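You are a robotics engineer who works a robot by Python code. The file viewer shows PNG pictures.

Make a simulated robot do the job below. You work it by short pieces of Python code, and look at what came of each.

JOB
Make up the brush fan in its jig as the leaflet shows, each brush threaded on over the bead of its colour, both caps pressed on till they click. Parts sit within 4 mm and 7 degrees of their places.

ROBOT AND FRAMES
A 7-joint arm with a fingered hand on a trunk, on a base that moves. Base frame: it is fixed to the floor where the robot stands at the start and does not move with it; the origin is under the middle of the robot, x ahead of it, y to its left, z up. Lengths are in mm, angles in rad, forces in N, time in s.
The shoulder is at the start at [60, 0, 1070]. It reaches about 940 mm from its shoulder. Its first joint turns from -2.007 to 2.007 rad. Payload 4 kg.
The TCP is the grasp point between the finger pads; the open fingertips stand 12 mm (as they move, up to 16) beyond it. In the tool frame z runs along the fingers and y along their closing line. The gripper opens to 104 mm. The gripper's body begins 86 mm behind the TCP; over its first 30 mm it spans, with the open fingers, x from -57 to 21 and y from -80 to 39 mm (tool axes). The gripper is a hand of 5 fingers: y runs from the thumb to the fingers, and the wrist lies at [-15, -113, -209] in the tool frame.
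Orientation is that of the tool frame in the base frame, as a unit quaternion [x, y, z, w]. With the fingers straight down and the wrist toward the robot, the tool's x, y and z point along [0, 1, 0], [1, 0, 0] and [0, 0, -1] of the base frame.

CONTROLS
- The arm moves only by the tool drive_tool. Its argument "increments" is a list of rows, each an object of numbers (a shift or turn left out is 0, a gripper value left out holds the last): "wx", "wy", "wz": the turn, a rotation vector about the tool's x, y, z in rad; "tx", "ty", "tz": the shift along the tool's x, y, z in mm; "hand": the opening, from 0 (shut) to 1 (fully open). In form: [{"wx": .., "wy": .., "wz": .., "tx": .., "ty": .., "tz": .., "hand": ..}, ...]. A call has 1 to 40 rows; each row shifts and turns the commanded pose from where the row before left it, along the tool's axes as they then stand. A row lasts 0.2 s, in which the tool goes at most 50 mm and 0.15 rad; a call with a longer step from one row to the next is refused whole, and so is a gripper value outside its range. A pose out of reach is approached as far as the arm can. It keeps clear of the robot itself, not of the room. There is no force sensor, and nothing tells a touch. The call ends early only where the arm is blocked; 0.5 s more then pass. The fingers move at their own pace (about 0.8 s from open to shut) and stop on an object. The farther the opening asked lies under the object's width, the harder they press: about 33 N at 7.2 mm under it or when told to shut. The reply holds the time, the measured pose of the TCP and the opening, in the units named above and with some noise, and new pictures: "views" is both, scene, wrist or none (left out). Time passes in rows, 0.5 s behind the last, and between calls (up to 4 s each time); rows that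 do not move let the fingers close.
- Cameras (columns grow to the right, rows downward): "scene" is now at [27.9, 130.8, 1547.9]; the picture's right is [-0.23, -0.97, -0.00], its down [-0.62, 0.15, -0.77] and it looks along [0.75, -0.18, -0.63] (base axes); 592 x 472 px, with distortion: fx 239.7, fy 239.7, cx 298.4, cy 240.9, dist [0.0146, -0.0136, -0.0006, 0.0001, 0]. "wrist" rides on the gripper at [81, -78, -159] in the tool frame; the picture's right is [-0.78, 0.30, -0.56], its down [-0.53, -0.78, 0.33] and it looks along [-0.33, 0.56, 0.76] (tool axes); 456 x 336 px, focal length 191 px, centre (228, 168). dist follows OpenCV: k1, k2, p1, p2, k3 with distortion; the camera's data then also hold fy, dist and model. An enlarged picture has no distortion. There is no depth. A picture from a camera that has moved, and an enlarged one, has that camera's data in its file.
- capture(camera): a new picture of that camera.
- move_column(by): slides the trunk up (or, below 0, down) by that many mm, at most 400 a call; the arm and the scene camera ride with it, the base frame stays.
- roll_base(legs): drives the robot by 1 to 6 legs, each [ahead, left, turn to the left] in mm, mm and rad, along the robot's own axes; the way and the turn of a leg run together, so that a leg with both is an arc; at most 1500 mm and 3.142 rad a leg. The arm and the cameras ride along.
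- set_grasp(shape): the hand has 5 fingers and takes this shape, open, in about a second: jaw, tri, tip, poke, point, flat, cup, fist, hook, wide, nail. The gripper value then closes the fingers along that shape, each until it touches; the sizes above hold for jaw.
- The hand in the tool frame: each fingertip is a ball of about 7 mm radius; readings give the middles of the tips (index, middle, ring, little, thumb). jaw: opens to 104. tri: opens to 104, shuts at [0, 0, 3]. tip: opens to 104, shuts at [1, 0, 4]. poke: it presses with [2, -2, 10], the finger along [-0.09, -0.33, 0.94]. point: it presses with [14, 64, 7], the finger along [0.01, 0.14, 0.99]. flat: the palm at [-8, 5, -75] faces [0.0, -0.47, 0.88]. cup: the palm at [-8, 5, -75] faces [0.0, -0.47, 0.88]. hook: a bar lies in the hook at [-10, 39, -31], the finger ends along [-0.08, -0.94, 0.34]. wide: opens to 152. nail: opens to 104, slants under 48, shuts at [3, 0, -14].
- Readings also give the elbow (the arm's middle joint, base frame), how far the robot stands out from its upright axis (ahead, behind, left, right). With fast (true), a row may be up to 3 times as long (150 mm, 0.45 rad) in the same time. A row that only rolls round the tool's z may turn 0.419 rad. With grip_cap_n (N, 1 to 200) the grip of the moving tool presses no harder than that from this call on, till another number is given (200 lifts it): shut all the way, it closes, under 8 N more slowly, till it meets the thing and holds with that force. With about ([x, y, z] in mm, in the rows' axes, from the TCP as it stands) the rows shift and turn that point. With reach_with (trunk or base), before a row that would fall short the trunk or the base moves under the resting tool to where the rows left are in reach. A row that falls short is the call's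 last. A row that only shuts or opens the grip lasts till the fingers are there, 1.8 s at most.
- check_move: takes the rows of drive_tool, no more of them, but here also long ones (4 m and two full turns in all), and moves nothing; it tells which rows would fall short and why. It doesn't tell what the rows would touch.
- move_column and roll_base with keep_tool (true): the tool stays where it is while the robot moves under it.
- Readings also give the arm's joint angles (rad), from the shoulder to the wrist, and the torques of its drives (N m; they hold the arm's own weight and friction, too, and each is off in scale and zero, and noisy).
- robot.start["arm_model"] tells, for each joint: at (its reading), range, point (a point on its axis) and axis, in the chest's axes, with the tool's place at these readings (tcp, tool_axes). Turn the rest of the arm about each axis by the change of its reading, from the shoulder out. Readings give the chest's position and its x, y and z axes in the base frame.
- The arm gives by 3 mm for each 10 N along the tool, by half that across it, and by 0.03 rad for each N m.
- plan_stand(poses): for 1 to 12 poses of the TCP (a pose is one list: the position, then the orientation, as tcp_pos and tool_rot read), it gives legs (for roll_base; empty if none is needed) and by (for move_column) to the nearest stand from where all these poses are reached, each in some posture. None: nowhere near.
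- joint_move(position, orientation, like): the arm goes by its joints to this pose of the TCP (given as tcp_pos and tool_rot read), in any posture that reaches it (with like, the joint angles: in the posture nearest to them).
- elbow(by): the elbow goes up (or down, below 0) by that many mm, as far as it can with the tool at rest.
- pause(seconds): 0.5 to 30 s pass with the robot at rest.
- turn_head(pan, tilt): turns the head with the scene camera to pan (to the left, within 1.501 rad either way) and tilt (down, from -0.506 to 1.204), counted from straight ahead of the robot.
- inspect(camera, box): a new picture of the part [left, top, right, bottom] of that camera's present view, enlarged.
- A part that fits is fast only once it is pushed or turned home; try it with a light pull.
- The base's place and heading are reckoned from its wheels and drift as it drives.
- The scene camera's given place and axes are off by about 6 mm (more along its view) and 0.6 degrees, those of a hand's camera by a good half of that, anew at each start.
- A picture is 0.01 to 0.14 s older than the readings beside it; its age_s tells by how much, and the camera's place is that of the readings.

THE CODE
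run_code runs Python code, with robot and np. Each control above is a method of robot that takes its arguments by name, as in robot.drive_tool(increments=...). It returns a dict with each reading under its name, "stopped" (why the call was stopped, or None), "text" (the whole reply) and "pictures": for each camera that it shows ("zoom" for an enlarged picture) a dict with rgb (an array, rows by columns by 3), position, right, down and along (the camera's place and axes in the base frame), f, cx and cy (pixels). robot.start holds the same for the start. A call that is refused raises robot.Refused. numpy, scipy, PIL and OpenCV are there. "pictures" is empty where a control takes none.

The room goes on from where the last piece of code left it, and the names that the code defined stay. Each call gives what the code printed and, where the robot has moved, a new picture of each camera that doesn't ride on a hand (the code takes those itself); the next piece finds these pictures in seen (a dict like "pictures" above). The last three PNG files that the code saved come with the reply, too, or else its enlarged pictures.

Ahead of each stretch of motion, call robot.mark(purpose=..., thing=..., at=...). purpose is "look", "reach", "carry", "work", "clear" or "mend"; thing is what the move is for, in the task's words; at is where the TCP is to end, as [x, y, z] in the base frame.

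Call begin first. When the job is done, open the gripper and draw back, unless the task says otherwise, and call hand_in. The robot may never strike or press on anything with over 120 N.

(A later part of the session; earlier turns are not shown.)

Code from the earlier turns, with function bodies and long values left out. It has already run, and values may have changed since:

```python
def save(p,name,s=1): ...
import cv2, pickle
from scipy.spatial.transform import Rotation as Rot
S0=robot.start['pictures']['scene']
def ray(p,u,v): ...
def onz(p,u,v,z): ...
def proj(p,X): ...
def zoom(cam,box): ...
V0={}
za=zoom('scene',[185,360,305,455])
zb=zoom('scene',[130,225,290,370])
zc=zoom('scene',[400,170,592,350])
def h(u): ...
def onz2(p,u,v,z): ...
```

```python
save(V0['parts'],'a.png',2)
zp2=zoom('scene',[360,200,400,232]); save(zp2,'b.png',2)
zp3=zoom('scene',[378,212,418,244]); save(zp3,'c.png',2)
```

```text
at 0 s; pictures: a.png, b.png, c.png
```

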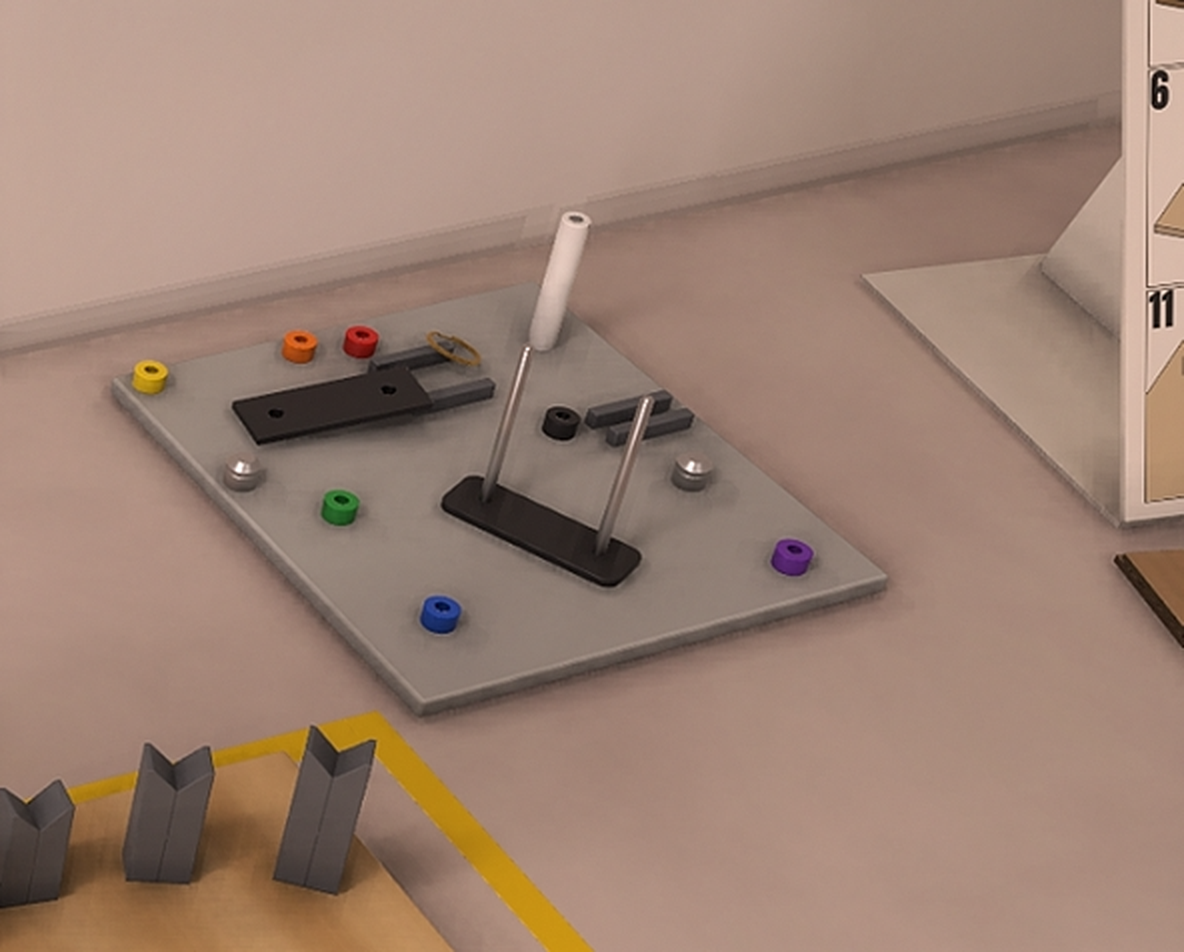

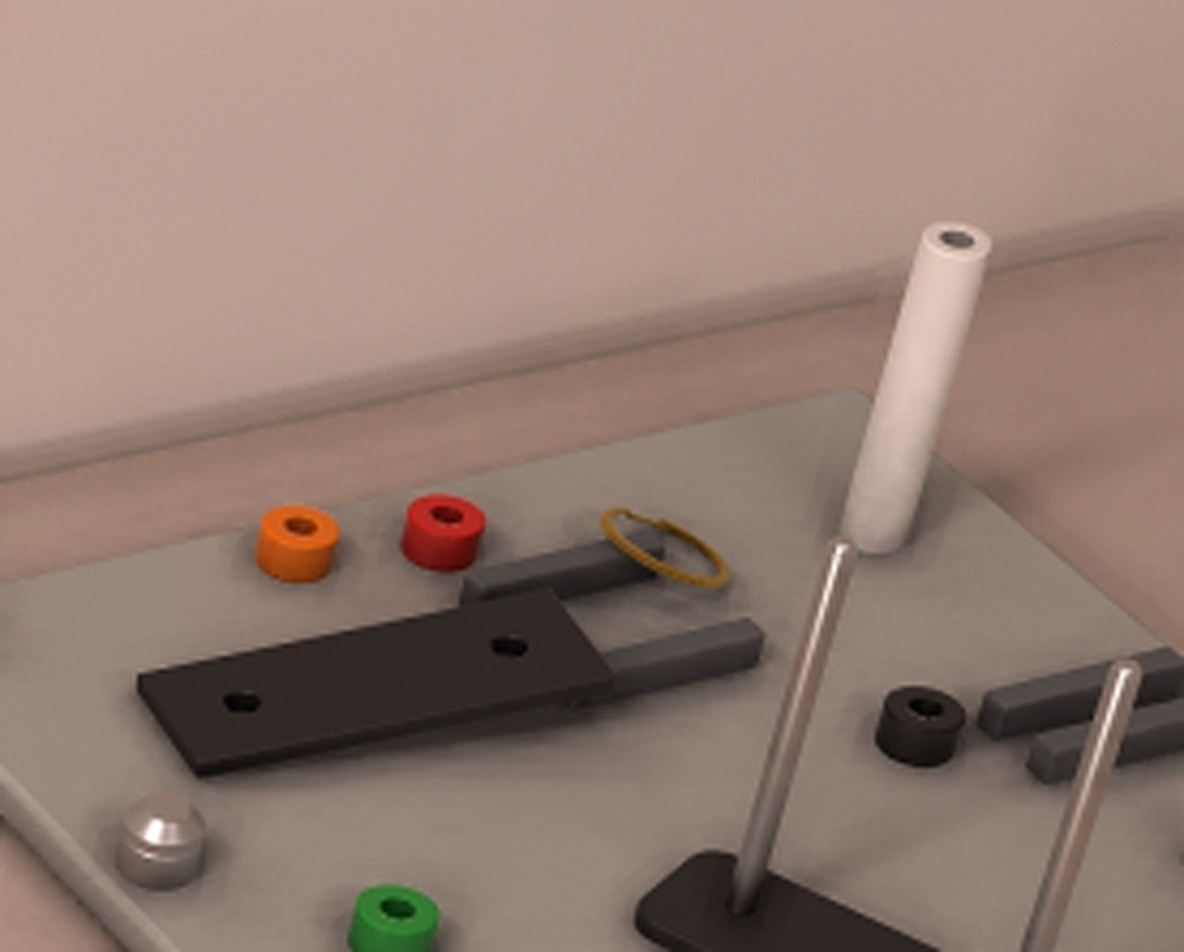

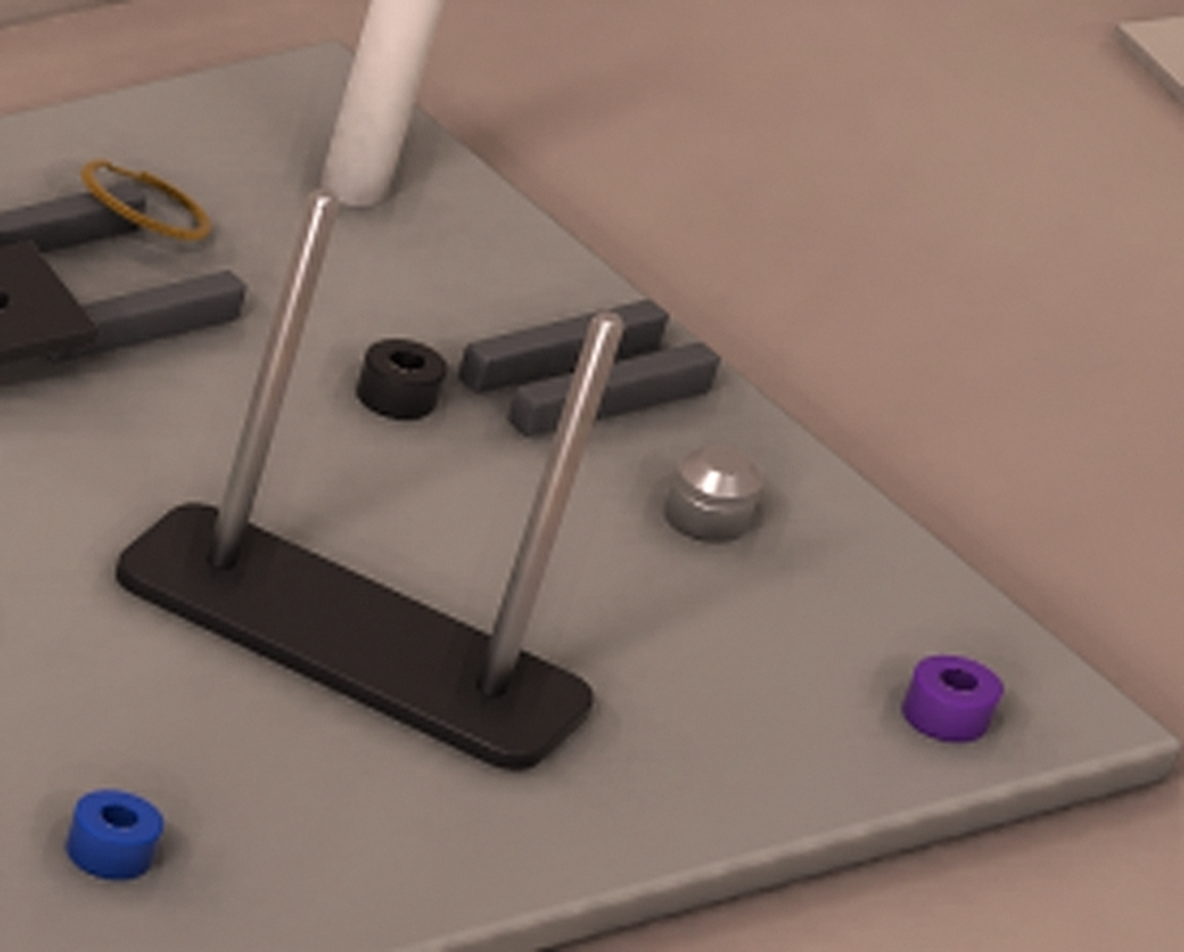

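```python
ZT=797
P=V0['parts']
pp={'yellow':(150,370,14),'orange':(300,339,14),'red':(362,334,14),'green':(341,500,14),'blue':(442,607,14),'purple':(794,550,14),'black':(562,415,14),
'cap1':(242,478,9),'cap2':(691,478,9),'tube':(544,342,6),'ring':(453,348,11),'h1':(276,413,10),'h2':(388,390,13),'pin1':(486,498,10),'pin2':(602,550,10),
'c1':(112,380,6),'c2':(421,702,6),'c3':(886,578,6),'c4':(540,283,6)}
R0={k:onz2(P,u,v,ZT+z) for k,(u,v,z) in pp.items()}
for k in R0: print(k,R0[k])
def height(p,base,u,v):
    o,d=ray(p,h(u),h(v)); t=np.dot(base[:2]-o[:2],d[:2])/np.dot(d[:2],d[:2]); X=o+t*d; return X
print('pin1 top',height(P,R0['pin1'],528,349),'pin2 top',height(P,R0['pin2'],648,397),'tube top',height(P,R0['tube'],576,219))
print('pin dist',np.linalg.norm(R0['pin1']-R0['pin2']),np.linalg.norm(R0['h1']-R0['h2']))
J=V0['jignear']
for nm,uv in dict(nl=(192,737),nr=(1115,432),n1=(437,312),n2=(544,279),n3=(591,541),n4=(702,504)).items(): print(nm,onz2(J,*uv,ZT+18))
J=V0['jigfar']
for nm,uv in dict(fl=(123,366),fr=(890,171),v1=(297,507),v2=(388,430),v3=(518,400),v4=(634,323),v5=(764,302),v6=(912,306)).items(): print(nm,onz2(J,*uv,ZT+16))
K=V0['rack']
for nm,(e,t) in dict(green=((193,813),(190,212)),red=((341,787),(313,208)),purple=((485,760),(429,118)),yellow=((628,734),(561,213)),blue=((769,708),(668,117)),orange=((907,683),(791,141))).items():
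    a=onz2(K,*e,ZT+25); b=onz2(K,*t,ZT+25); print(nm,a,b,np.linalg.norm(a-b),np.degrees(np.arctan2(*(b-a)[[1,0]])))
```

```text
yellow [ 999.75 -426.09  811.  ]
orange [1007.   -502.33  811.  ]
red [1004.22 -531.5   811.  ]
green [ 891.77 -464.22  811.  ]
blue [ 816.98 -470.53  811.  ]
purple [ 817.38 -629.46  811.  ]
black [ 925.97 -586.64  811.  ]
cap1 [ 921.73 -434.37  806.  ]
cap2 [ 877.36 -620.88  806.  ]
tube [ 989.59 -616.41  803.  ]
ring [ 988.28 -568.88  808.  ]
h1 [ 961.29 -469.14  807.  ]
h2 [ 962.24 -522.74  810.  ]
pin1 [ 883.56 -527.72  807.  ]
pin2 [ 840.01 -556.42  807.  ]
c1 [1006.91 -412.28  803.  ]
c2 [ 773.9  -440.28  803.  ]
c3 [ 800.6  -663.58  803.  ]
c4 [1034.79 -640.14  803.  ]
pin1 top [ 883.67 -527.57  882.65] pin2 top [ 840.74 -555.56  883.6 ] tube top [ 990.46 -615.29  867.89]
pin dist 52.15357144447994 53.68734672702833
nl [420.81 -89.66 815.  ]
nr [ 451.47 -395.66  815.  ]
n1 [ 540.69 -215.1   815.  ]
n2 [ 544.98 -253.49  815.  ]
n3 [ 452.93 -224.63  815.  ]
n4 [ 457.   -262.19  815.  ]
fl [717.53 -61.41 813.  ]
fr [ 749.5  -369.41  813.  ]
v1 [ 640.93 -101.49  813.  ]
v2 [ 667.05 -142.18  813.  ]
v3 [ 670.05 -190.54  813.  ]
v4 [ 695.99 -244.11  813.  ]
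v5 [ 695.15 -293.66  813.  ]
v6 [ 680.98 -344.48  813.  ]
green [468.84 227.69 822.  ] [679.84 220.19 822.  ] 211.13805320730225 -2.035007315046503
red [467.24 188.57 822.  ] [672.35 181.44 822.  ] 205.23161342725683 -1.9912298453776986
purple [466.17 149.89 822.  ] [702.53 141.01 822.  ] 236.52837204806772 -2.151930252225948
yellow [464.85 110.92 822.  ] [651.76 103.74 822.  ] 187.05073688031334 -2.20062402289865
blue [463.63  71.89 822.  ] [684.55  63.39 822.  ] 221.08222490006685 -2.205104856439418
orange [462.29  33.15 822.  ] [664.7   25.54 822.  ] 202.55188450468162 -2.1535001068255535
at 0 s; pictures: none, as the robot has not moved
```

```python
AM=robot.start['arm_model']
q0=np.array(AM['at']); QR=np.array(AM['range']); PT=np.array(AM['point']); AX=np.array(AM['axis']); AX/=np.linalg.norm(AX,axis=1)[:,None]
T0p=np.array(AM['tcp']); T0R=Rot.from_matrix(np.array(AM['tool_axes']).T).as_matrix()
def fk(q,full=False):
    R=np.eye(3); t=np.zeros(3); pts=[]; axs=[]
    for i in range(7):
        pts.append(R@PT[i]+t); axs.append(R@AX[i])
        Ri=Rot.from_rotvec(AX[i]*(q[i]-q0[i])).as_matrix()
        t=t+R@(PT[i]-Ri@PT[i]); R=R@Ri
    if full: return R@T0p+t,R@T0R,np.array(pts),np.array(axs)
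    return R@T0p+t,R@T0R
def ik(p,R,q,it=60):
    q=np.array(q,float)
    for k in range(it):
        pp_,RR,pts,axs=fk(q,True)
        e=np.r_[p-pp_,200*Rot.from_matrix(R@RR.T).as_rotvec()]
        if np.linalg.norm(e)<0.05: break
        Jm=np.vstack([np.cross(axs,pp_-pts).T,200*axs.T])
        dq=Jm.T@np.linalg.solve(Jm@Jm.T+25*np.eye(6),e)
        m=np.abs(dq).max()
        if m>0.25: dq*=0.25/m
        q=np.clip(q+dq,QR[:,0],QR[:,1])
    return q,np.linalg.norm(e)
def RT(yaw,lean=0.,roll=0.):
    """fingers down; yaw (deg) = heading of tool y (thumb->fingers); lean about tool y, roll about tool x (deg)"""
    a=np.radians(yaw); y=np.array([np.cos(a),np.sin(a),0]); z=np.array([0,0,-1.]); x=np.cross(y,z)
    return np.stack([x,y,z],1)@Rot.from_euler('YX',[lean,roll],degrees=True).as_matrix()
print(RT(0))
TH=np.radians(5.9); EU=np.array([np.cos(TH),np.sin(TH),0]); EV=np.array([-np.sin(TH),np.cos(TH),0])
for k in R0: print(k,round(R0[k]@EU),round(R0[k]@EV),end='; ')
print()
W=np.array([-15,-113,-209.])
for u0,v0,hd in [(90,-520,5.9),(90,-480,5.9),(90,-440,5.9)]:
    b=EU*u0+EV*v0; sh=b+60*np.array([np.cos(np.radians(hd)),np.sin(np.radians(hd)),0])+[0,0,1070]
    out=[]
    for k in ['red','orange','yellow','tube','ring','black','cap1']:
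        d=R0[k]-sh; yaw=np.degrees(np.arctan2(d[1],d[0]))+7.5
        out.append((k,round(yaw),round(np.linalg.norm(R0[k]+RT(yaw)@W-sh))))
    print(u0,v0,out)
    for nm,g in dict(green=(590,223,822),red=(570,185,822),purple=(600,145,822)).items():
        print('  ',nm,[(l,round(np.linalg.norm(np.array(g)+RT(88,l)@W-sh))) for l in (0,-10,-20,-30)],[(l,round(np.linalg.norm(np.array(g)+RT(88,0,l)@W-sh))) for l in (-10,-20)])
```

```text
[[ 0.  1.  0.]
 [ 1.  0.  0.]
 [ 0.  0. -1.]]
yellow 951 -527; orange 950 -603; red 944 -632; green 839 -553; blue 764 -552; purple 748 -710; black 861 -679; cap1 872 -527; cap2 809 -708; tube 921 -715; ring 925 -667; h1 908 -565; h2 903 -619; pin1 825 -616; pin2 778 -640; c1 959 -514; c2 725 -517; c3 728 -742; c4 964 -743; 
90 -520 [('red', 5, 694), ('orange', 7, 697), ('yellow', 13, 693), ('tube', -1, 688), ('ring', 3, 681), ('black', 1, 621), ('cap1', 13, 615)]
   green [(0, 731), (-10, 713), (-20, 697), (-30, 683)] [(-10, 703), (-20, 681)]
   red [(0, 688), (-10, 670), (-20, 654), (-30, 641)] [(-10, 661), (-20, 639)]
   purple [(0, 673), (-10, 652), (-20, 634), (-30, 619)] [(-10, 647), (-20, 627)]
90 -480 [('red', 3, 701), ('orange', 5, 702), ('yellow', 10, 694), ('tube', -4, 699), ('ring', 0, 690), ('black', -2, 631), ('cap1', 10, 617)]
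   green [(0, 700), (-10, 681), (-20, 664), (-30, 650)] [(-10, 673), (-20, 652)]
   red [(0, 658), (-10, 638), (-20, 621), (-30, 607)] [(-10, 631), (-20, 610)]
   purple [(0, 644), (-10, 623), (-20, 603), (-30, 587)] [(-10, 619), (-20, 600)]
90 -440 [('red', 0, 709), ('orange', 2, 709), ('yellow', 7, 698), ('tube', -6, 711), ('ring', -3, 700), ('black', -5, 642), ('cap1', 7, 620)]
   green [(0, 671), (-10, 650), (-20, 632), (-30, 617)] [(-10, 645), (-20, 624)]
   red [(0, 628), (-10, 608), (-20, 589), (-30, 574)] [(-10, 603), (-20, 583)]
   purple [(0, 617), (-10, 594), (-20, 574), (-30, 556)] [(-10, 593), (-20, 576)]
at 0 s; pictures: none, as the robot has not moved
```

```python
zd=zoom('scene',[255,330,455,472]); save(zd,'a.png',2)
for zz in (200,250,300,350):
    pts=np.array([onz2(za,u,v,zz) for u,v in [(826,950),(870,880),(950,812),(1060,742),(1180,680)]])
    print(zz,np.linalg.norm(pts[:,:2],axis=1),pts[:,:2].round(0).tolist())
# shelf front edges: meet the leg's front face
for nm,uv,uv2 in [('shelf1',(588,553),(1180,330)),('shelf0',(688,762),(1180,552))]:
    for zz in (100,150,200,250,450,500,550):
        a=onz2(za,*uv,zz); b=onz2(za,*uv2,zz)
        print(nm,zz,round(a@EU),round(a@EV),round(b@EU),round(b@EV))
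a=onz2(za,712,815,0); print('leg right foot',a@EU,a@EV)
```

```text
200 [332.23 334.38 328.14 320.54 317.96] [[260.0, 206.0], [279.0, 185.0], [294.0, 146.0], [307.0, 94.0], [316.0, 35.0]]
250 [323.74 325.54 319.08 311.08 307.77] [[252.0, 204.0], [270.0, 183.0], [284.0, 146.0], [296.0, 95.0], [305.0, 39.0]]
300 [315.29 316.73 310.07 301.69 297.65] [[243.0, 201.0], [260.0, 181.0], [274.0, 145.0], [286.0, 96.0], [295.0, 42.0]]
350 [306.88 307.97 301.12 292.37 287.61] [[234.0, 198.0], [251.0, 179.0], [264.0, 145.0], [276.0, 98.0], [284.0, 46.0]]
shelf1 100 488 261 483 -61
shelf1 150 472 256 468 -54
shelf1 200 457 252 452 -48
shelf1 250 441 247 437 -41
shelf1 450 380 229 376 -15
shelf1 500 364 224 361 -9
shelf1 550 349 219 346 -2
shelf0 100 387 229 388 -25
shelf0 150 375 226 376 -20
shelf0 200 363 222 364 -15
shelf0 250 351 219 352 -10
shelf0 450 303 204 304 11
shelf0 500 291 201 292 17
shelf0 550 279 197 280 22
leg right foot 385.51107146172643 228.73373959492275
at 0 s; pictures: a.png
```

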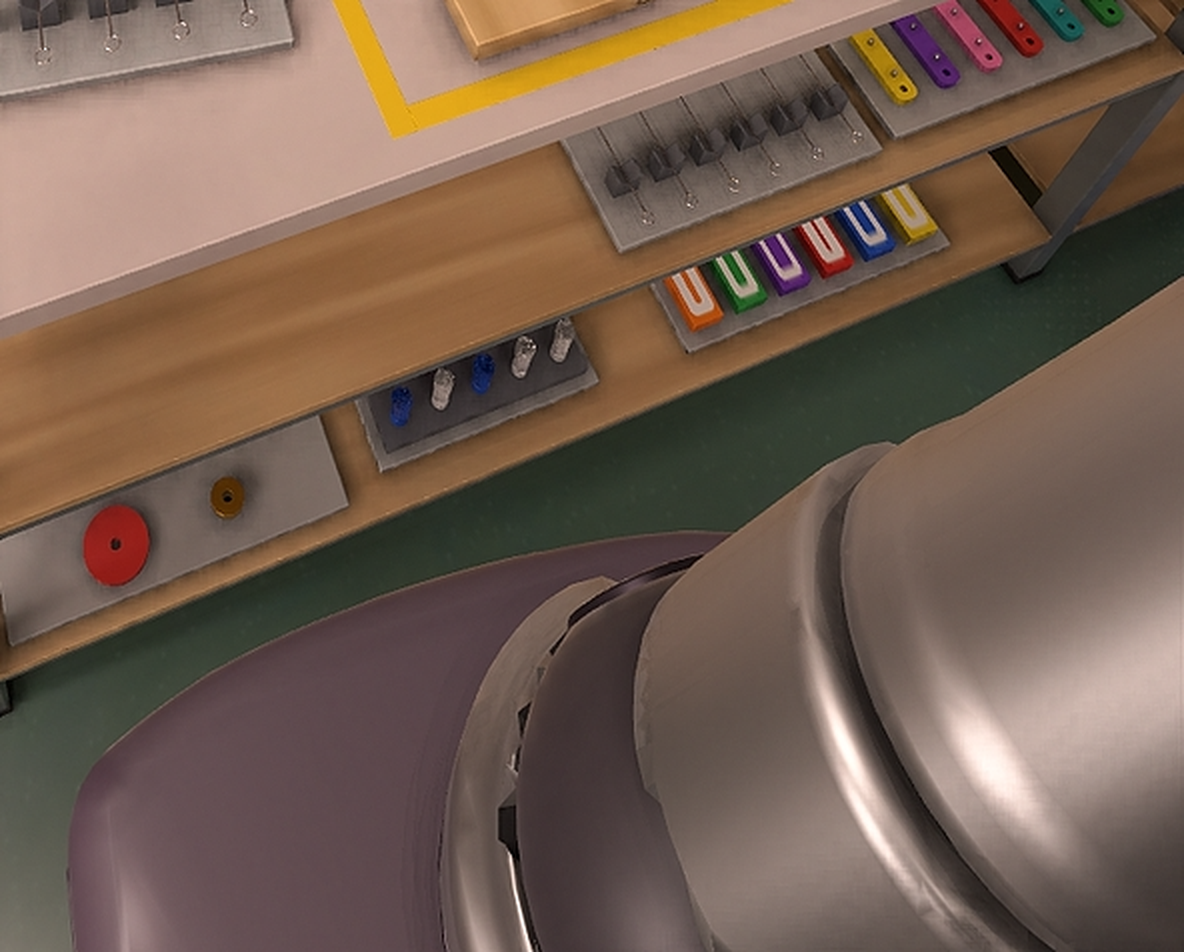

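```python
robot.mark(purpose='reach',thing='base with two pins',at=[862,-542,875])
r=robot.set_grasp(shape='tip'); print(r['text'])
w=robot.capture(camera='wrist'); print(w['text']); w=w['pictures']['wrist']; print({k:v for k,v in w.items() if k!='rgb'}); save(w,'a.png',2.5)
zz=zoom('scene',[490,210,592,300]); save(zz,'b.png',2)
```

```text
clock: 0.9
tcp_pos: [245.8, -470.3, 1145.4]
tool_rot: [0.707, 0.707, 0.0, -0.001]
finger_gap: 103.4
shape: tip
fingertips: [[0.6, 57.9, 3.0], [-9.0, -4.3, -42.1], [-24.8, -7.5, -51.4], [-38.0, -8.7, -55.3], [-0.1, -59.0, 2.1]]
joint angles: [1.529, 0.422, 0.155, 1.251, 0.581, 1.379, -1.477]
joint torques: [-0.18, -10.71, 0.91, -7.36, 0.91, -0.02, 0.02]
elbow: [67.1, -143.3, 1391.1]
trunk travel left (down, up): [-650.0, 340.0]
robot x, y, heading: [0.5, 1.4, -0.001]
stands out: [313.0, 276.0, 276.0, 534.0]
chest position: [0.4, -0.7, 1070.3]
chest axes: [[1.0, 0.0, -0.0002], [0.0, 1.0, 0.0009], [0.0002, -0.0009, 1.0]]
head pan, tilt: [-0.232, 0.686]
taken
{'position': array([ 168.2, -391.2, 1304.7]), 'right': array([ 0.3 , -0.78,  0.56]), 'down': array([-0.78, -0.53, -0.33]), 'along': array([ 0.56, -0.33, -0.76]), 'f': 191.2, 'cx': 228.0, 'cy': 168.0, 'age_s': 0.025}
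at 1 s; pictures: scene, a.png, b.png
```

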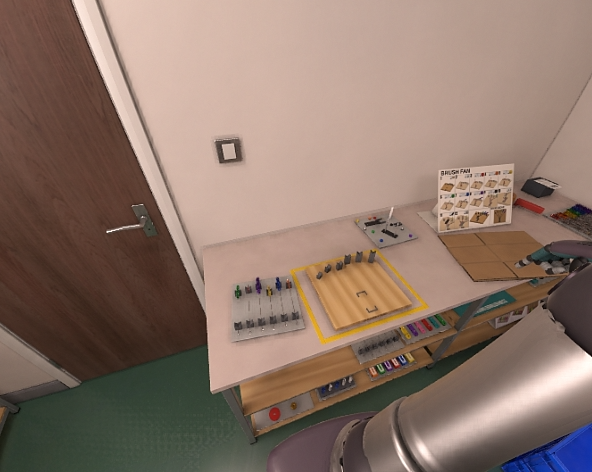

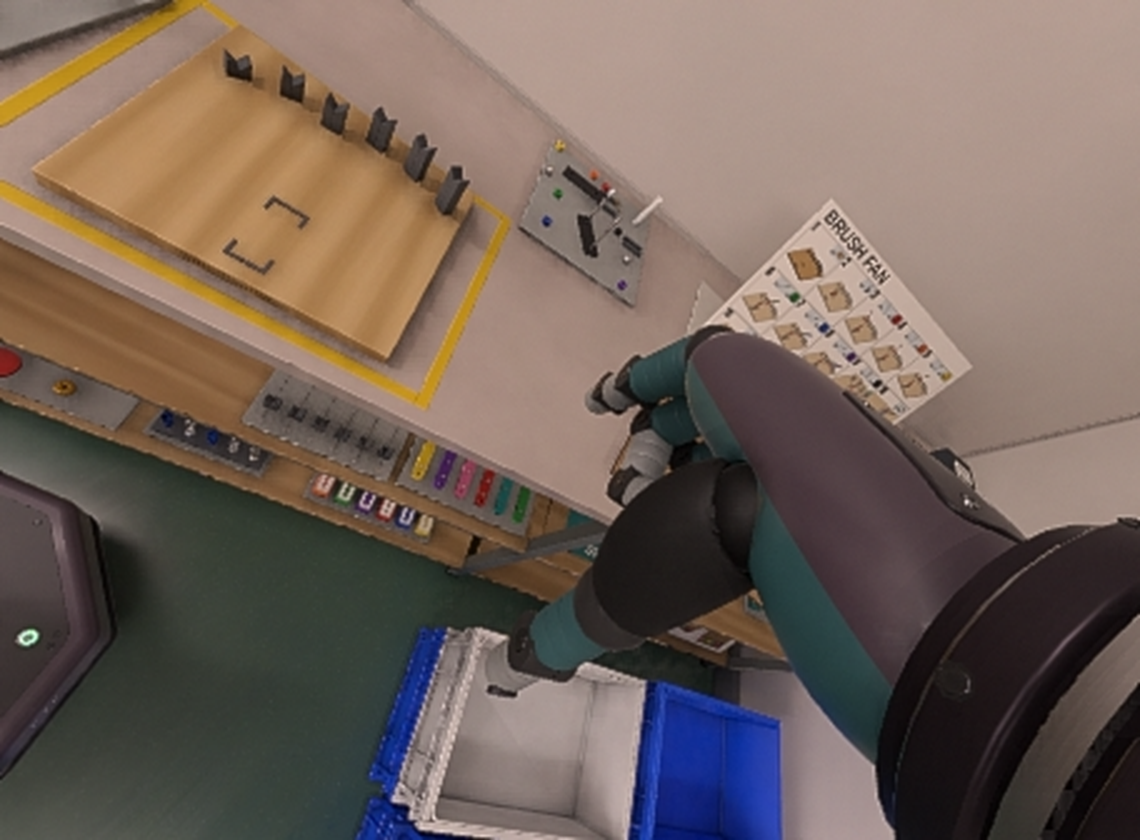

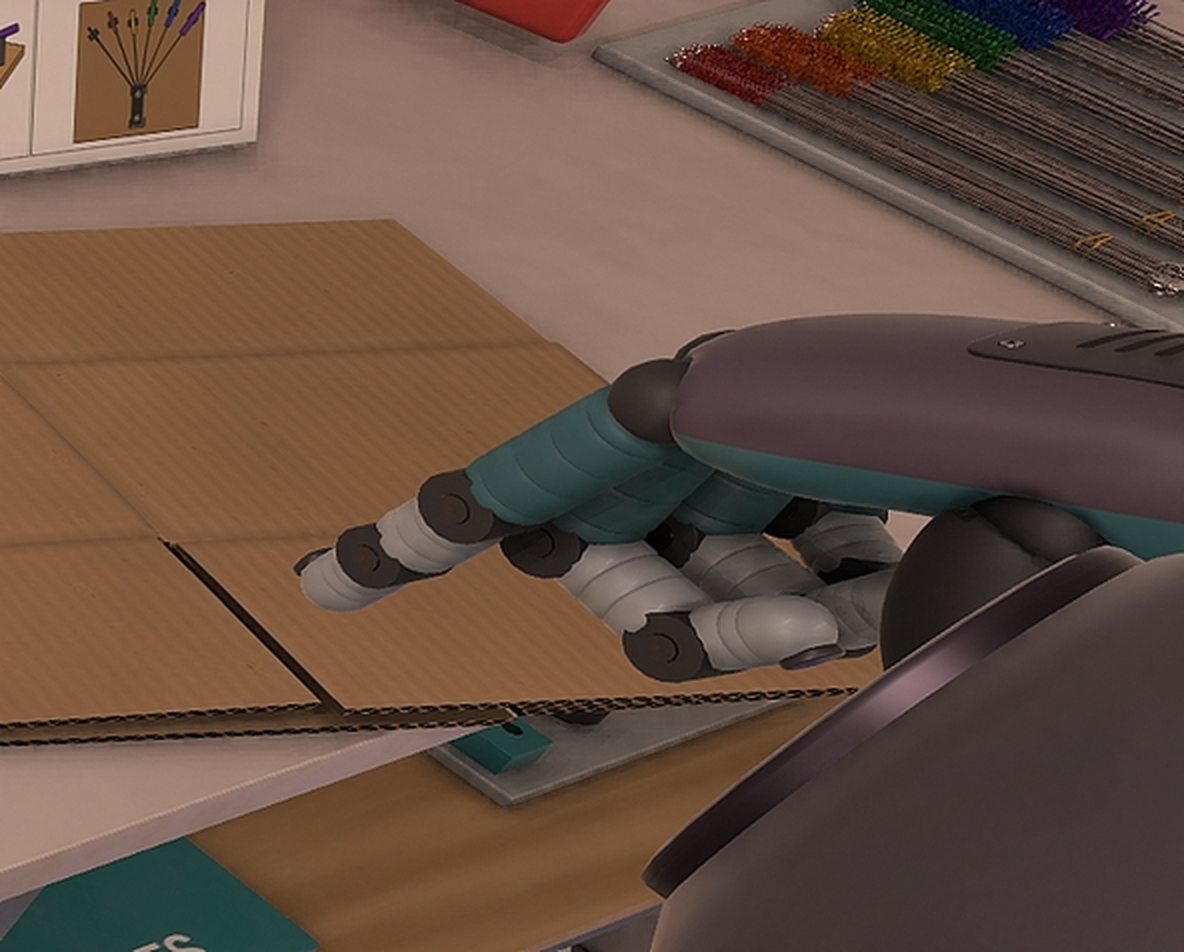

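```python
W0={}
W0['crate']=zoom('wrist',[130,220,330,336]); save(W0['crate'],'a.png',2)
W0['jig']=zoom('wrist',[0,0,210,165]); save(W0['jig'],'b.png',2)
W0['parts']=zoom('wrist',[195,50,285,125]); save(W0['parts'],'c.png',2)
print([ (k,v['rgb'].shape) for k,v in W0.items()])
```

```text
[('crate', (336, 456, 3)), ('jig', (336, 456, 3)), ('parts', (336, 456, 3))]
at 1 s; pictures: a.png, b.png, c.png
```

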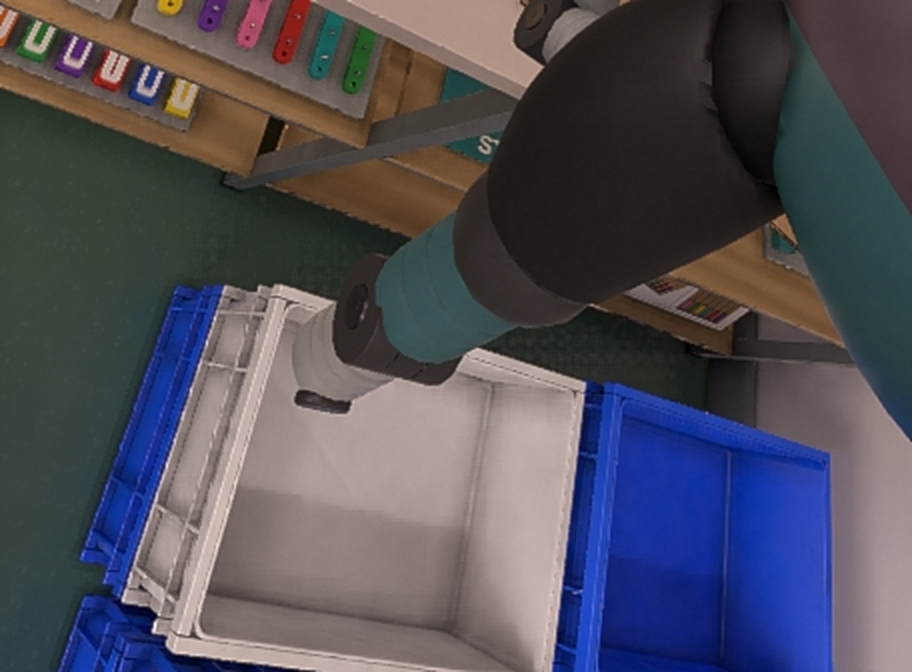

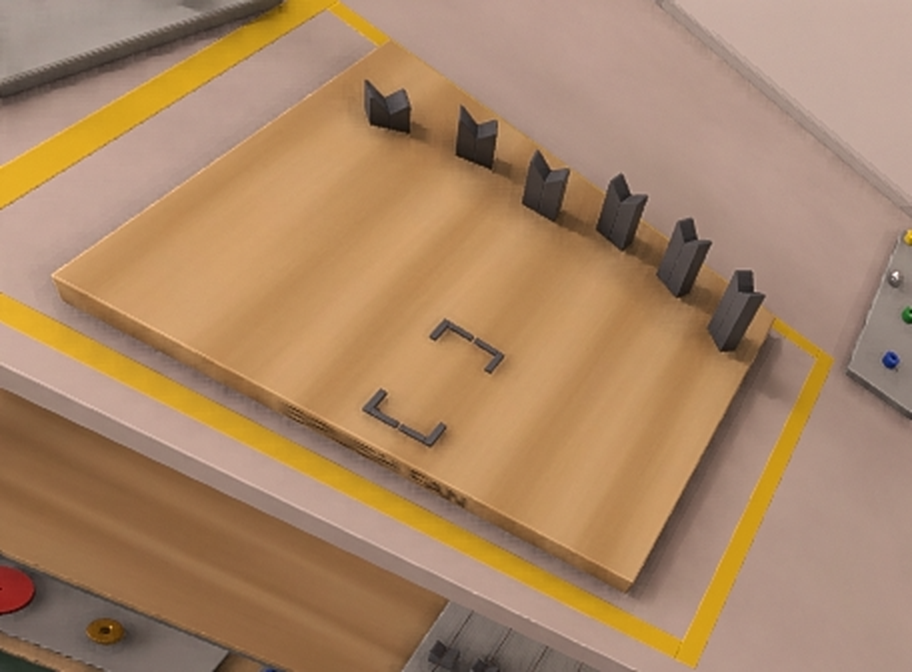

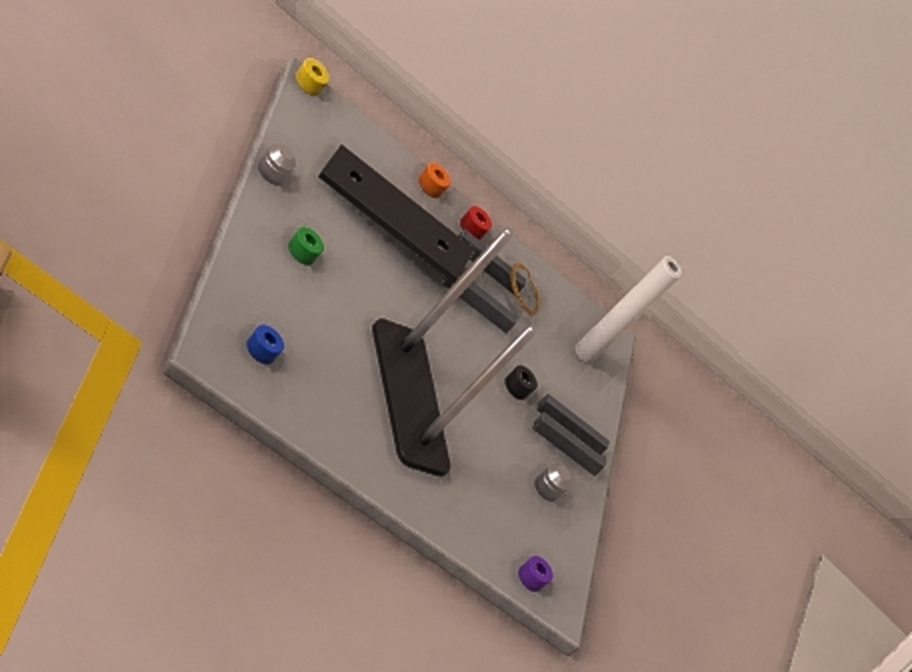

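```python
def tri(rays):
    A=np.zeros((3,3)); b=np.zeros(3)
    for o,d in rays:
        M=np.eye(3)-np.outer(d,d); A+=M; b+=M@o
    X=np.linalg.solve(A,b)
    return X,[round(float(np.linalg.norm(np.cross(X-o,d))),2) for o,d in rays]
def r2(p,u,v): return ray(p,h(u),h(v))
wp={'yellow':(317,70),'orange':(439,175),'red':(481,217),'green':(311,241),'blue':(270,339),'purple':(540,570),'black':(526,378),'h1':(356,176),'h2':(443,244),'c2':(166,363),'c3':(578,648)}
for k,uv in wp.items(): print(k,tri([r2(V0['parts'],*pp[k][:2]),r2(W0['parts'],*uv)]))
print('pin1top',tri([r2(V0['parts'],528,349),r2(W0['parts'],507,232)]),'pin2top',tri([r2(V0['parts'],648,397),r2(W0['parts'],529,330)]),'tube',tri([r2(V0['parts'],576,219),r2(W0['parts'],673,266)]))
for nm,a,b in [('nl',(192,737),(53,274)),('nr',(1115,432),(632,582)),('n1',(437,312),(446,319)),('n2',(544,279),(504,354)),('n3',(591,541),(363,408)),('n4',(702,504),(431,444))]:
    print(nm,tri([r2(V0['jignear'],*a),r2(W0['jig'],*b)]))
C=W0['crate']
for nm,uv in dict(b1=(176,288),b2=(81,560),b3=(84,596),leg=(223,183),leg2=(238,191)).items():
    a=onz2(C,*uv,0); print(nm,a,round(a@EU),round(a@EV))
for nm,uv in dict(w1=(275,286),w2=(167,648),w3=(585,383),bl=(221,285)).items():
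    print(nm,[ (zz,onz2(C,*uv,zz)[:2].round(0).tolist()) for zz in (200,300,400,500,600)])
a=onz2(zd,1018,283,0); print('mid leg scene',a,a@EU,a@EV)
ze=zoom('scene',[480,400,592,472]); save(ze,'a.png',2)
zf=zoom('wrist',[0,170,110,330]); save(zf,'b.png',2)
```

```text
yellow (array([ 953.27, -399.45,  847.45]), [1.0, 1.0])
orange (array([ 959.49, -471.59,  847.43]), [0.57, 0.57])
red (array([ 955.66, -498.54,  848.45]), [0.67, 0.67])
green (array([ 851.99, -436.7 ,  846.18]), [0.99, 0.99])
blue (array([ 781.  , -442.85,  846.19]), [1.2, 1.2])
purple (array([ 780.41, -593.63,  846.65]), [0.88, 0.88])
black (array([ 882.96, -552.2 ,  847.07]), [0.63, 0.63])
h1 (array([ 914.51, -439.02,  845.2 ]), [0.87, 0.87])
h2 (array([ 912.11, -487.61,  850.78]), [0.98, 0.98])
c2 (array([ 739.91, -414.21,  837.21]), [0.2, 0.2])
c3 (array([ 766.64, -628.22,  837.63]), [1.43, 1.43])
pin1top (array([ 840.85, -494.56,  917.3 ]), [1.13, 1.13]) pin2top (array([ 799.35, -520.57,  917.8 ]), [0.3, 0.3]) tube (array([ 940.58, -576.64,  904.09]), [0.84, 0.84])
nl (array([405.87, -80.53, 846.01]), [1.49, 1.49])
nr (array([ 436.04, -374.78,  844.9 ]), [1.6, 1.6])
n1 (array([ 519.5, -199.9,  848.6]), [1.9, 1.9])
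n2 (array([ 521.88, -235.44,  850.7 ]), [1.71, 1.71])
n3 (array([ 434.73, -208.42,  849.14]), [1.38, 1.38])
n4 (array([ 438.54, -244.09,  849.57]), [1.54, 1.54])
b1 [ 317.91 -784.81    0.  ] 236 -813
b2 [  10.31 -818.98    0.  ] -74 -816
b3 [ -20.45 -840.65    0.  ] -107 -834
leg [ 469.73 -783.      0.  ] 387 -827
leg2 [ 469.05 -809.29    0.  ] 383 -853
w1 [(200, [341.0, -840.0]), (300, [326.0, -799.0]), (400, [310.0, -759.0]), (500, [294.0, -718.0]), (600, [279.0, -677.0])]
w2 [(200, [-12.0, -878.0]), (300, [4.0, -834.0]), (400, [20.0, -790.0]), (500, [37.0, -746.0]), (600, [53.0, -701.0])]
w3 [(200, [398.0, -1358.0]), (300, [378.0, -1270.0]), (400, [357.0, -1183.0]), (500, [336.0, -1095.0]), (600, [315.0, -1008.0])]
bl [(200, [317.0, -774.0]), (300, [304.0, -739.0]), (400, [290.0, -705.0]), (500, [277.0, -670.0]), (600, [263.0, -635.0])]
mid leg scene [ 468.9  -792.25    0.  ] 384.9786798148604 -836.2566306890376
at 1 s; pictures: a.png, b.png
```

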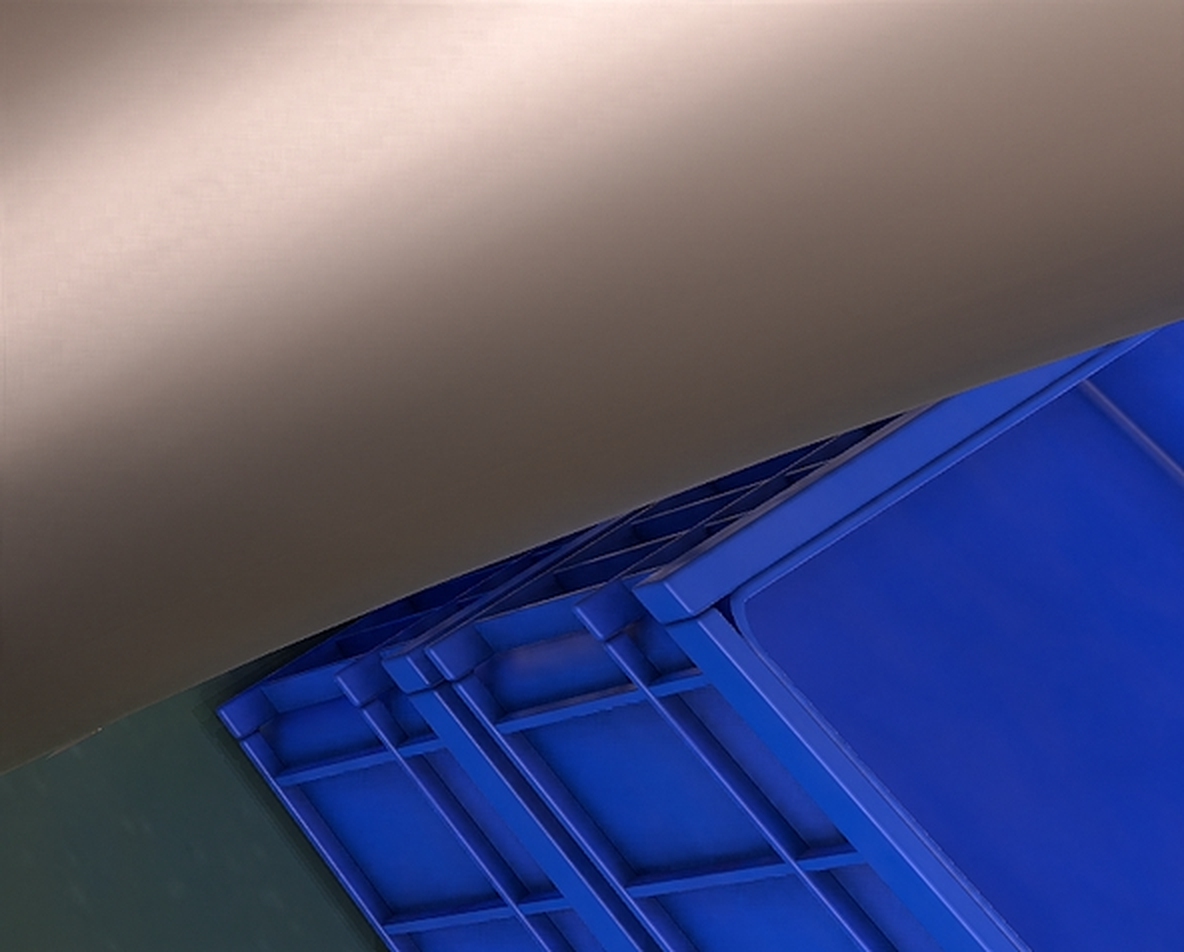

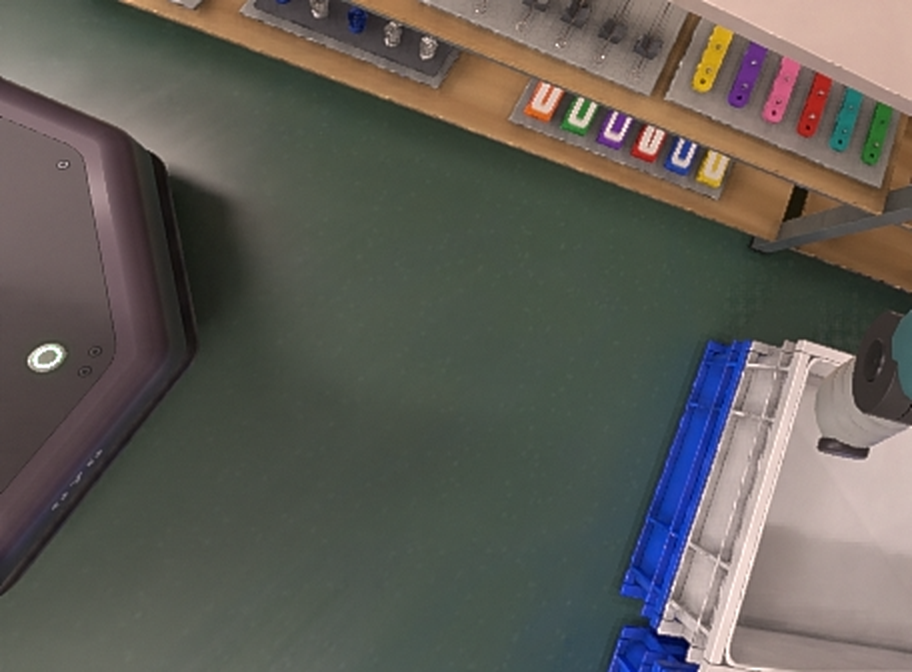

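```python
for nm,uv in dict(a=(0,77),b=(125,130),c=(163,162),d=(198,350),e=(0,597),f=(100,155),g=(117,352),h=(168,352)).items():
    print(nm,[ (zz,onz2(zf,*uv,zz)[:2].round(0).tolist()) for zz in (0,50,100,200,300,400)])
for uv in [(130,3),(750,238)]: print('shelf',[(zz,round(onz2(zf,*uv,zz)@EU)) for zz in (80,100,120)])
for zz in (250,300,350,400):
    pts=np.array([onz2(zd,u,v,zz) for u,v in [(70,930),(70,820),(90,765),(200,680),(350,605),(520,555),(700,531)]])
    print(zz,pts[:,:2].round(0).tolist())
```

```text
a [(0, [276.0, 88.0]), (50, [272.0, 70.0]), (100, [268.0, 51.0]), (200, [259.0, 14.0]), (300, [251.0, -22.0]), (400, [243.0, -59.0])]
b [(0, [276.0, -36.0]), (50, [272.0, -49.0]), (100, [268.0, -63.0]), (200, [259.0, -90.0]), (300, [251.0, -118.0]), (400, [243.0, -145.0])]
c [(0, [261.0, -87.0]), (50, [257.0, -99.0]), (100, [254.0, -111.0]), (200, [247.0, -134.0]), (300, [240.0, -157.0]), (400, [233.0, -180.0])]
d [(0, [104.0, -243.0]), (50, [107.0, -249.0]), (100, [109.0, -254.0]), (200, [114.0, -266.0]), (300, [119.0, -277.0]), (400, [124.0, -288.0])]
e [(0, [-130.0, -243.0]), (50, [-118.0, -249.0]), (100, [-107.0, -255.0]), (200, [-84.0, -266.0]), (300, [-61.0, -277.0]), (400, [-38.0, -289.0])]
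f [(0, [243.0, -36.0]), (50, [240.0, -49.0]), (100, [238.0, -63.0]), (200, [232.0, -90.0]), (300, [226.0, -118.0]), (400, [220.0, -145.0])]
g [(0, [79.0, -181.0]), (50, [82.0, -189.0]), (100, [86.0, -198.0]), (200, [93.0, -214.0]), (300, [99.0, -230.0]), (400, [106.0, -246.0])]
h [(0, [93.0, -220.0]), (50, [96.0, -227.0]), (100, [99.0, -234.0]), (200, [105.0, -247.0]), (300, [111.0, -260.0]), (400, [116.0, -273.0])]
shelf [(80, 389), (100, 384), (120, 380)]
shelf [(80, 382), (100, 378), (120, 374)]
250 [[186.0, 220.0], [239.0, 213.0], [265.0, 195.0], [293.0, 111.0], [311.0, -8.0], [311.0, -144.0], [293.0, -286.0]]
300 [[180.0, 216.0], [231.0, 210.0], [256.0, 193.0], [283.0, 112.0], [300.0, -2.0], [300.0, -133.0], [283.0, -270.0]]
350 [[173.0, 213.0], [223.0, 206.0], [246.0, 190.0], [273.0, 112.0], [289.0, 3.0], [289.0, -123.0], [273.0, -254.0]]
400 [[167.0, 210.0], [215.0, 203.0], [237.0, 188.0], [262.0, 113.0], [278.0, 8.0], [278.0, -112.0], [263.0, -238.0]]
at 1 s; pictures: none, as the robot has not moved
```

```python
robot.mark(purpose='reach',thing='base with two pins',at=[820,-507,905])
r=robot.roll_base(legs=[[118,-421,0]]); print(r['text'])
robot.mark(purpose='look',thing='jig, brushes and small parts',at=r['tcp_pos'])
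r=robot.turn_head(pan=0.25,tilt=0.85); print(r['text'])
```

```text
clock: 3.9
tcp_pos: [373.0, -893.5, 1145.0]
tool_rot: [0.705, 0.709, 0.0, -0.001]
finger_gap: 103.7
shape: tip
fingertips: [[1.1, 58.1, 2.3], [-9.3, -3.6, -47.7], [-24.8, -8.3, -55.3], [-35.7, -8.2, -60.7], [0.6, -60.7, 1.8]]
joint angles: [1.529, 0.422, 0.155, 1.251, 0.581, 1.381, -1.477]
joint torques: [0.15, -10.9, 0.84, -7.71, 0.94, 0.06, 0.06]
elbow: [189.9, -567.1, 1391.4]
trunk travel left (down, up): [-650.0, 340.0]
robot x, y, heading: [121.6, -423.3, 0.011]
stands out: [313.0, 276.0, 276.0, 534.0]
chest position: [124.0, -424.3, 1069.5]
chest axes: [[1.0, 0.0096, -0.0003], [-0.0096, 1.0, 0.001], [0.0003, -0.001, 1.0]]
head pan, tilt: [-0.232, 0.686]
clock: 5.2
tcp_pos: [373.0, -893.5, 1145.2]
tool_rot: [0.705, 0.709, 0.0, -0.001]
finger_gap: 103.7
shape: tip
fingertips: [[1.1, 58.1, 2.3], [-9.3, -3.6, -47.7], [-24.8, -8.3, -55.3], [-35.7, -8.2, -60.7], [0.6, -60.7, 1.8]]
joint angles: [1.529, 0.422, 0.155, 1.251, 0.581, 1.379, -1.477]
joint torques: [0.22, -10.93, 0.77, -7.58, 0.92, 0.04, 0.06]
elbow: [190.6, -568.1, 1390.5]
trunk travel left (down, up): [-650.0, 340.0]
robot x, y, heading: [121.7, -423.5, 0.011]
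stands out: [313.0, 276.0, 276.0, 534.0]
chest position: [124.0, -424.4, 1069.5]
chest axes: [[1.0, 0.0096, -0.0002], [-0.0096, 1.0, 0.0008], [0.0002, -0.0008, 1.0]]
head pan, tilt: [0.25, 0.848]
at 5 s; pictures: scene
```

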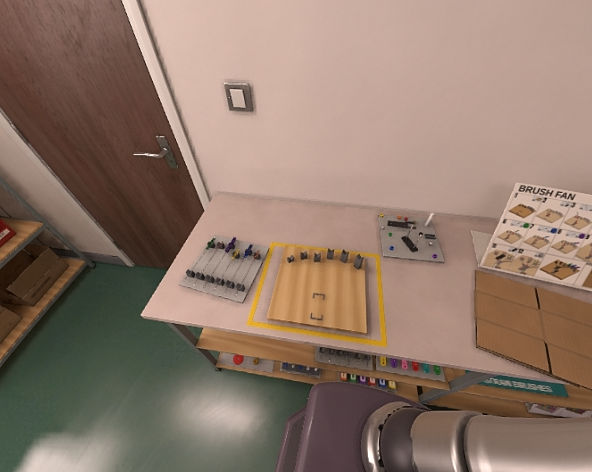

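```python
V1={}
V1['parts']=zoom('scene',[362,195,460,273])
V1['rack']=zoom('scene',[175,228,273,306])
V1['jigfar']=zoom('scene',[275,235,373,313])
V1['jignear']=zoom('scene',[268,268,374,346])
V1['leaf']=zoom('scene',[485,205,592,290])
save(V1['parts'],'a.png',2); save(V1['jigfar'],'b.png',2); save(V1['leaf'],'c.png',2)
print({k:v for k,v in V1['parts'].items() if k!='rgb'})
```

```text
{'position': array([ 141.2, -252. , 1534. ]), 'right': array([ 0.26, -0.97, -0.  ]), 'down': array([-0.73, -0.19, -0.66]), 'along': array([ 0.64,  0.17, -0.75]), 'f': 1456.6, 'cx': -386.1, 'cy': 279.7, 'age_s': 0.034}
at 5 s; pictures: a.png, b.png, c.png
```

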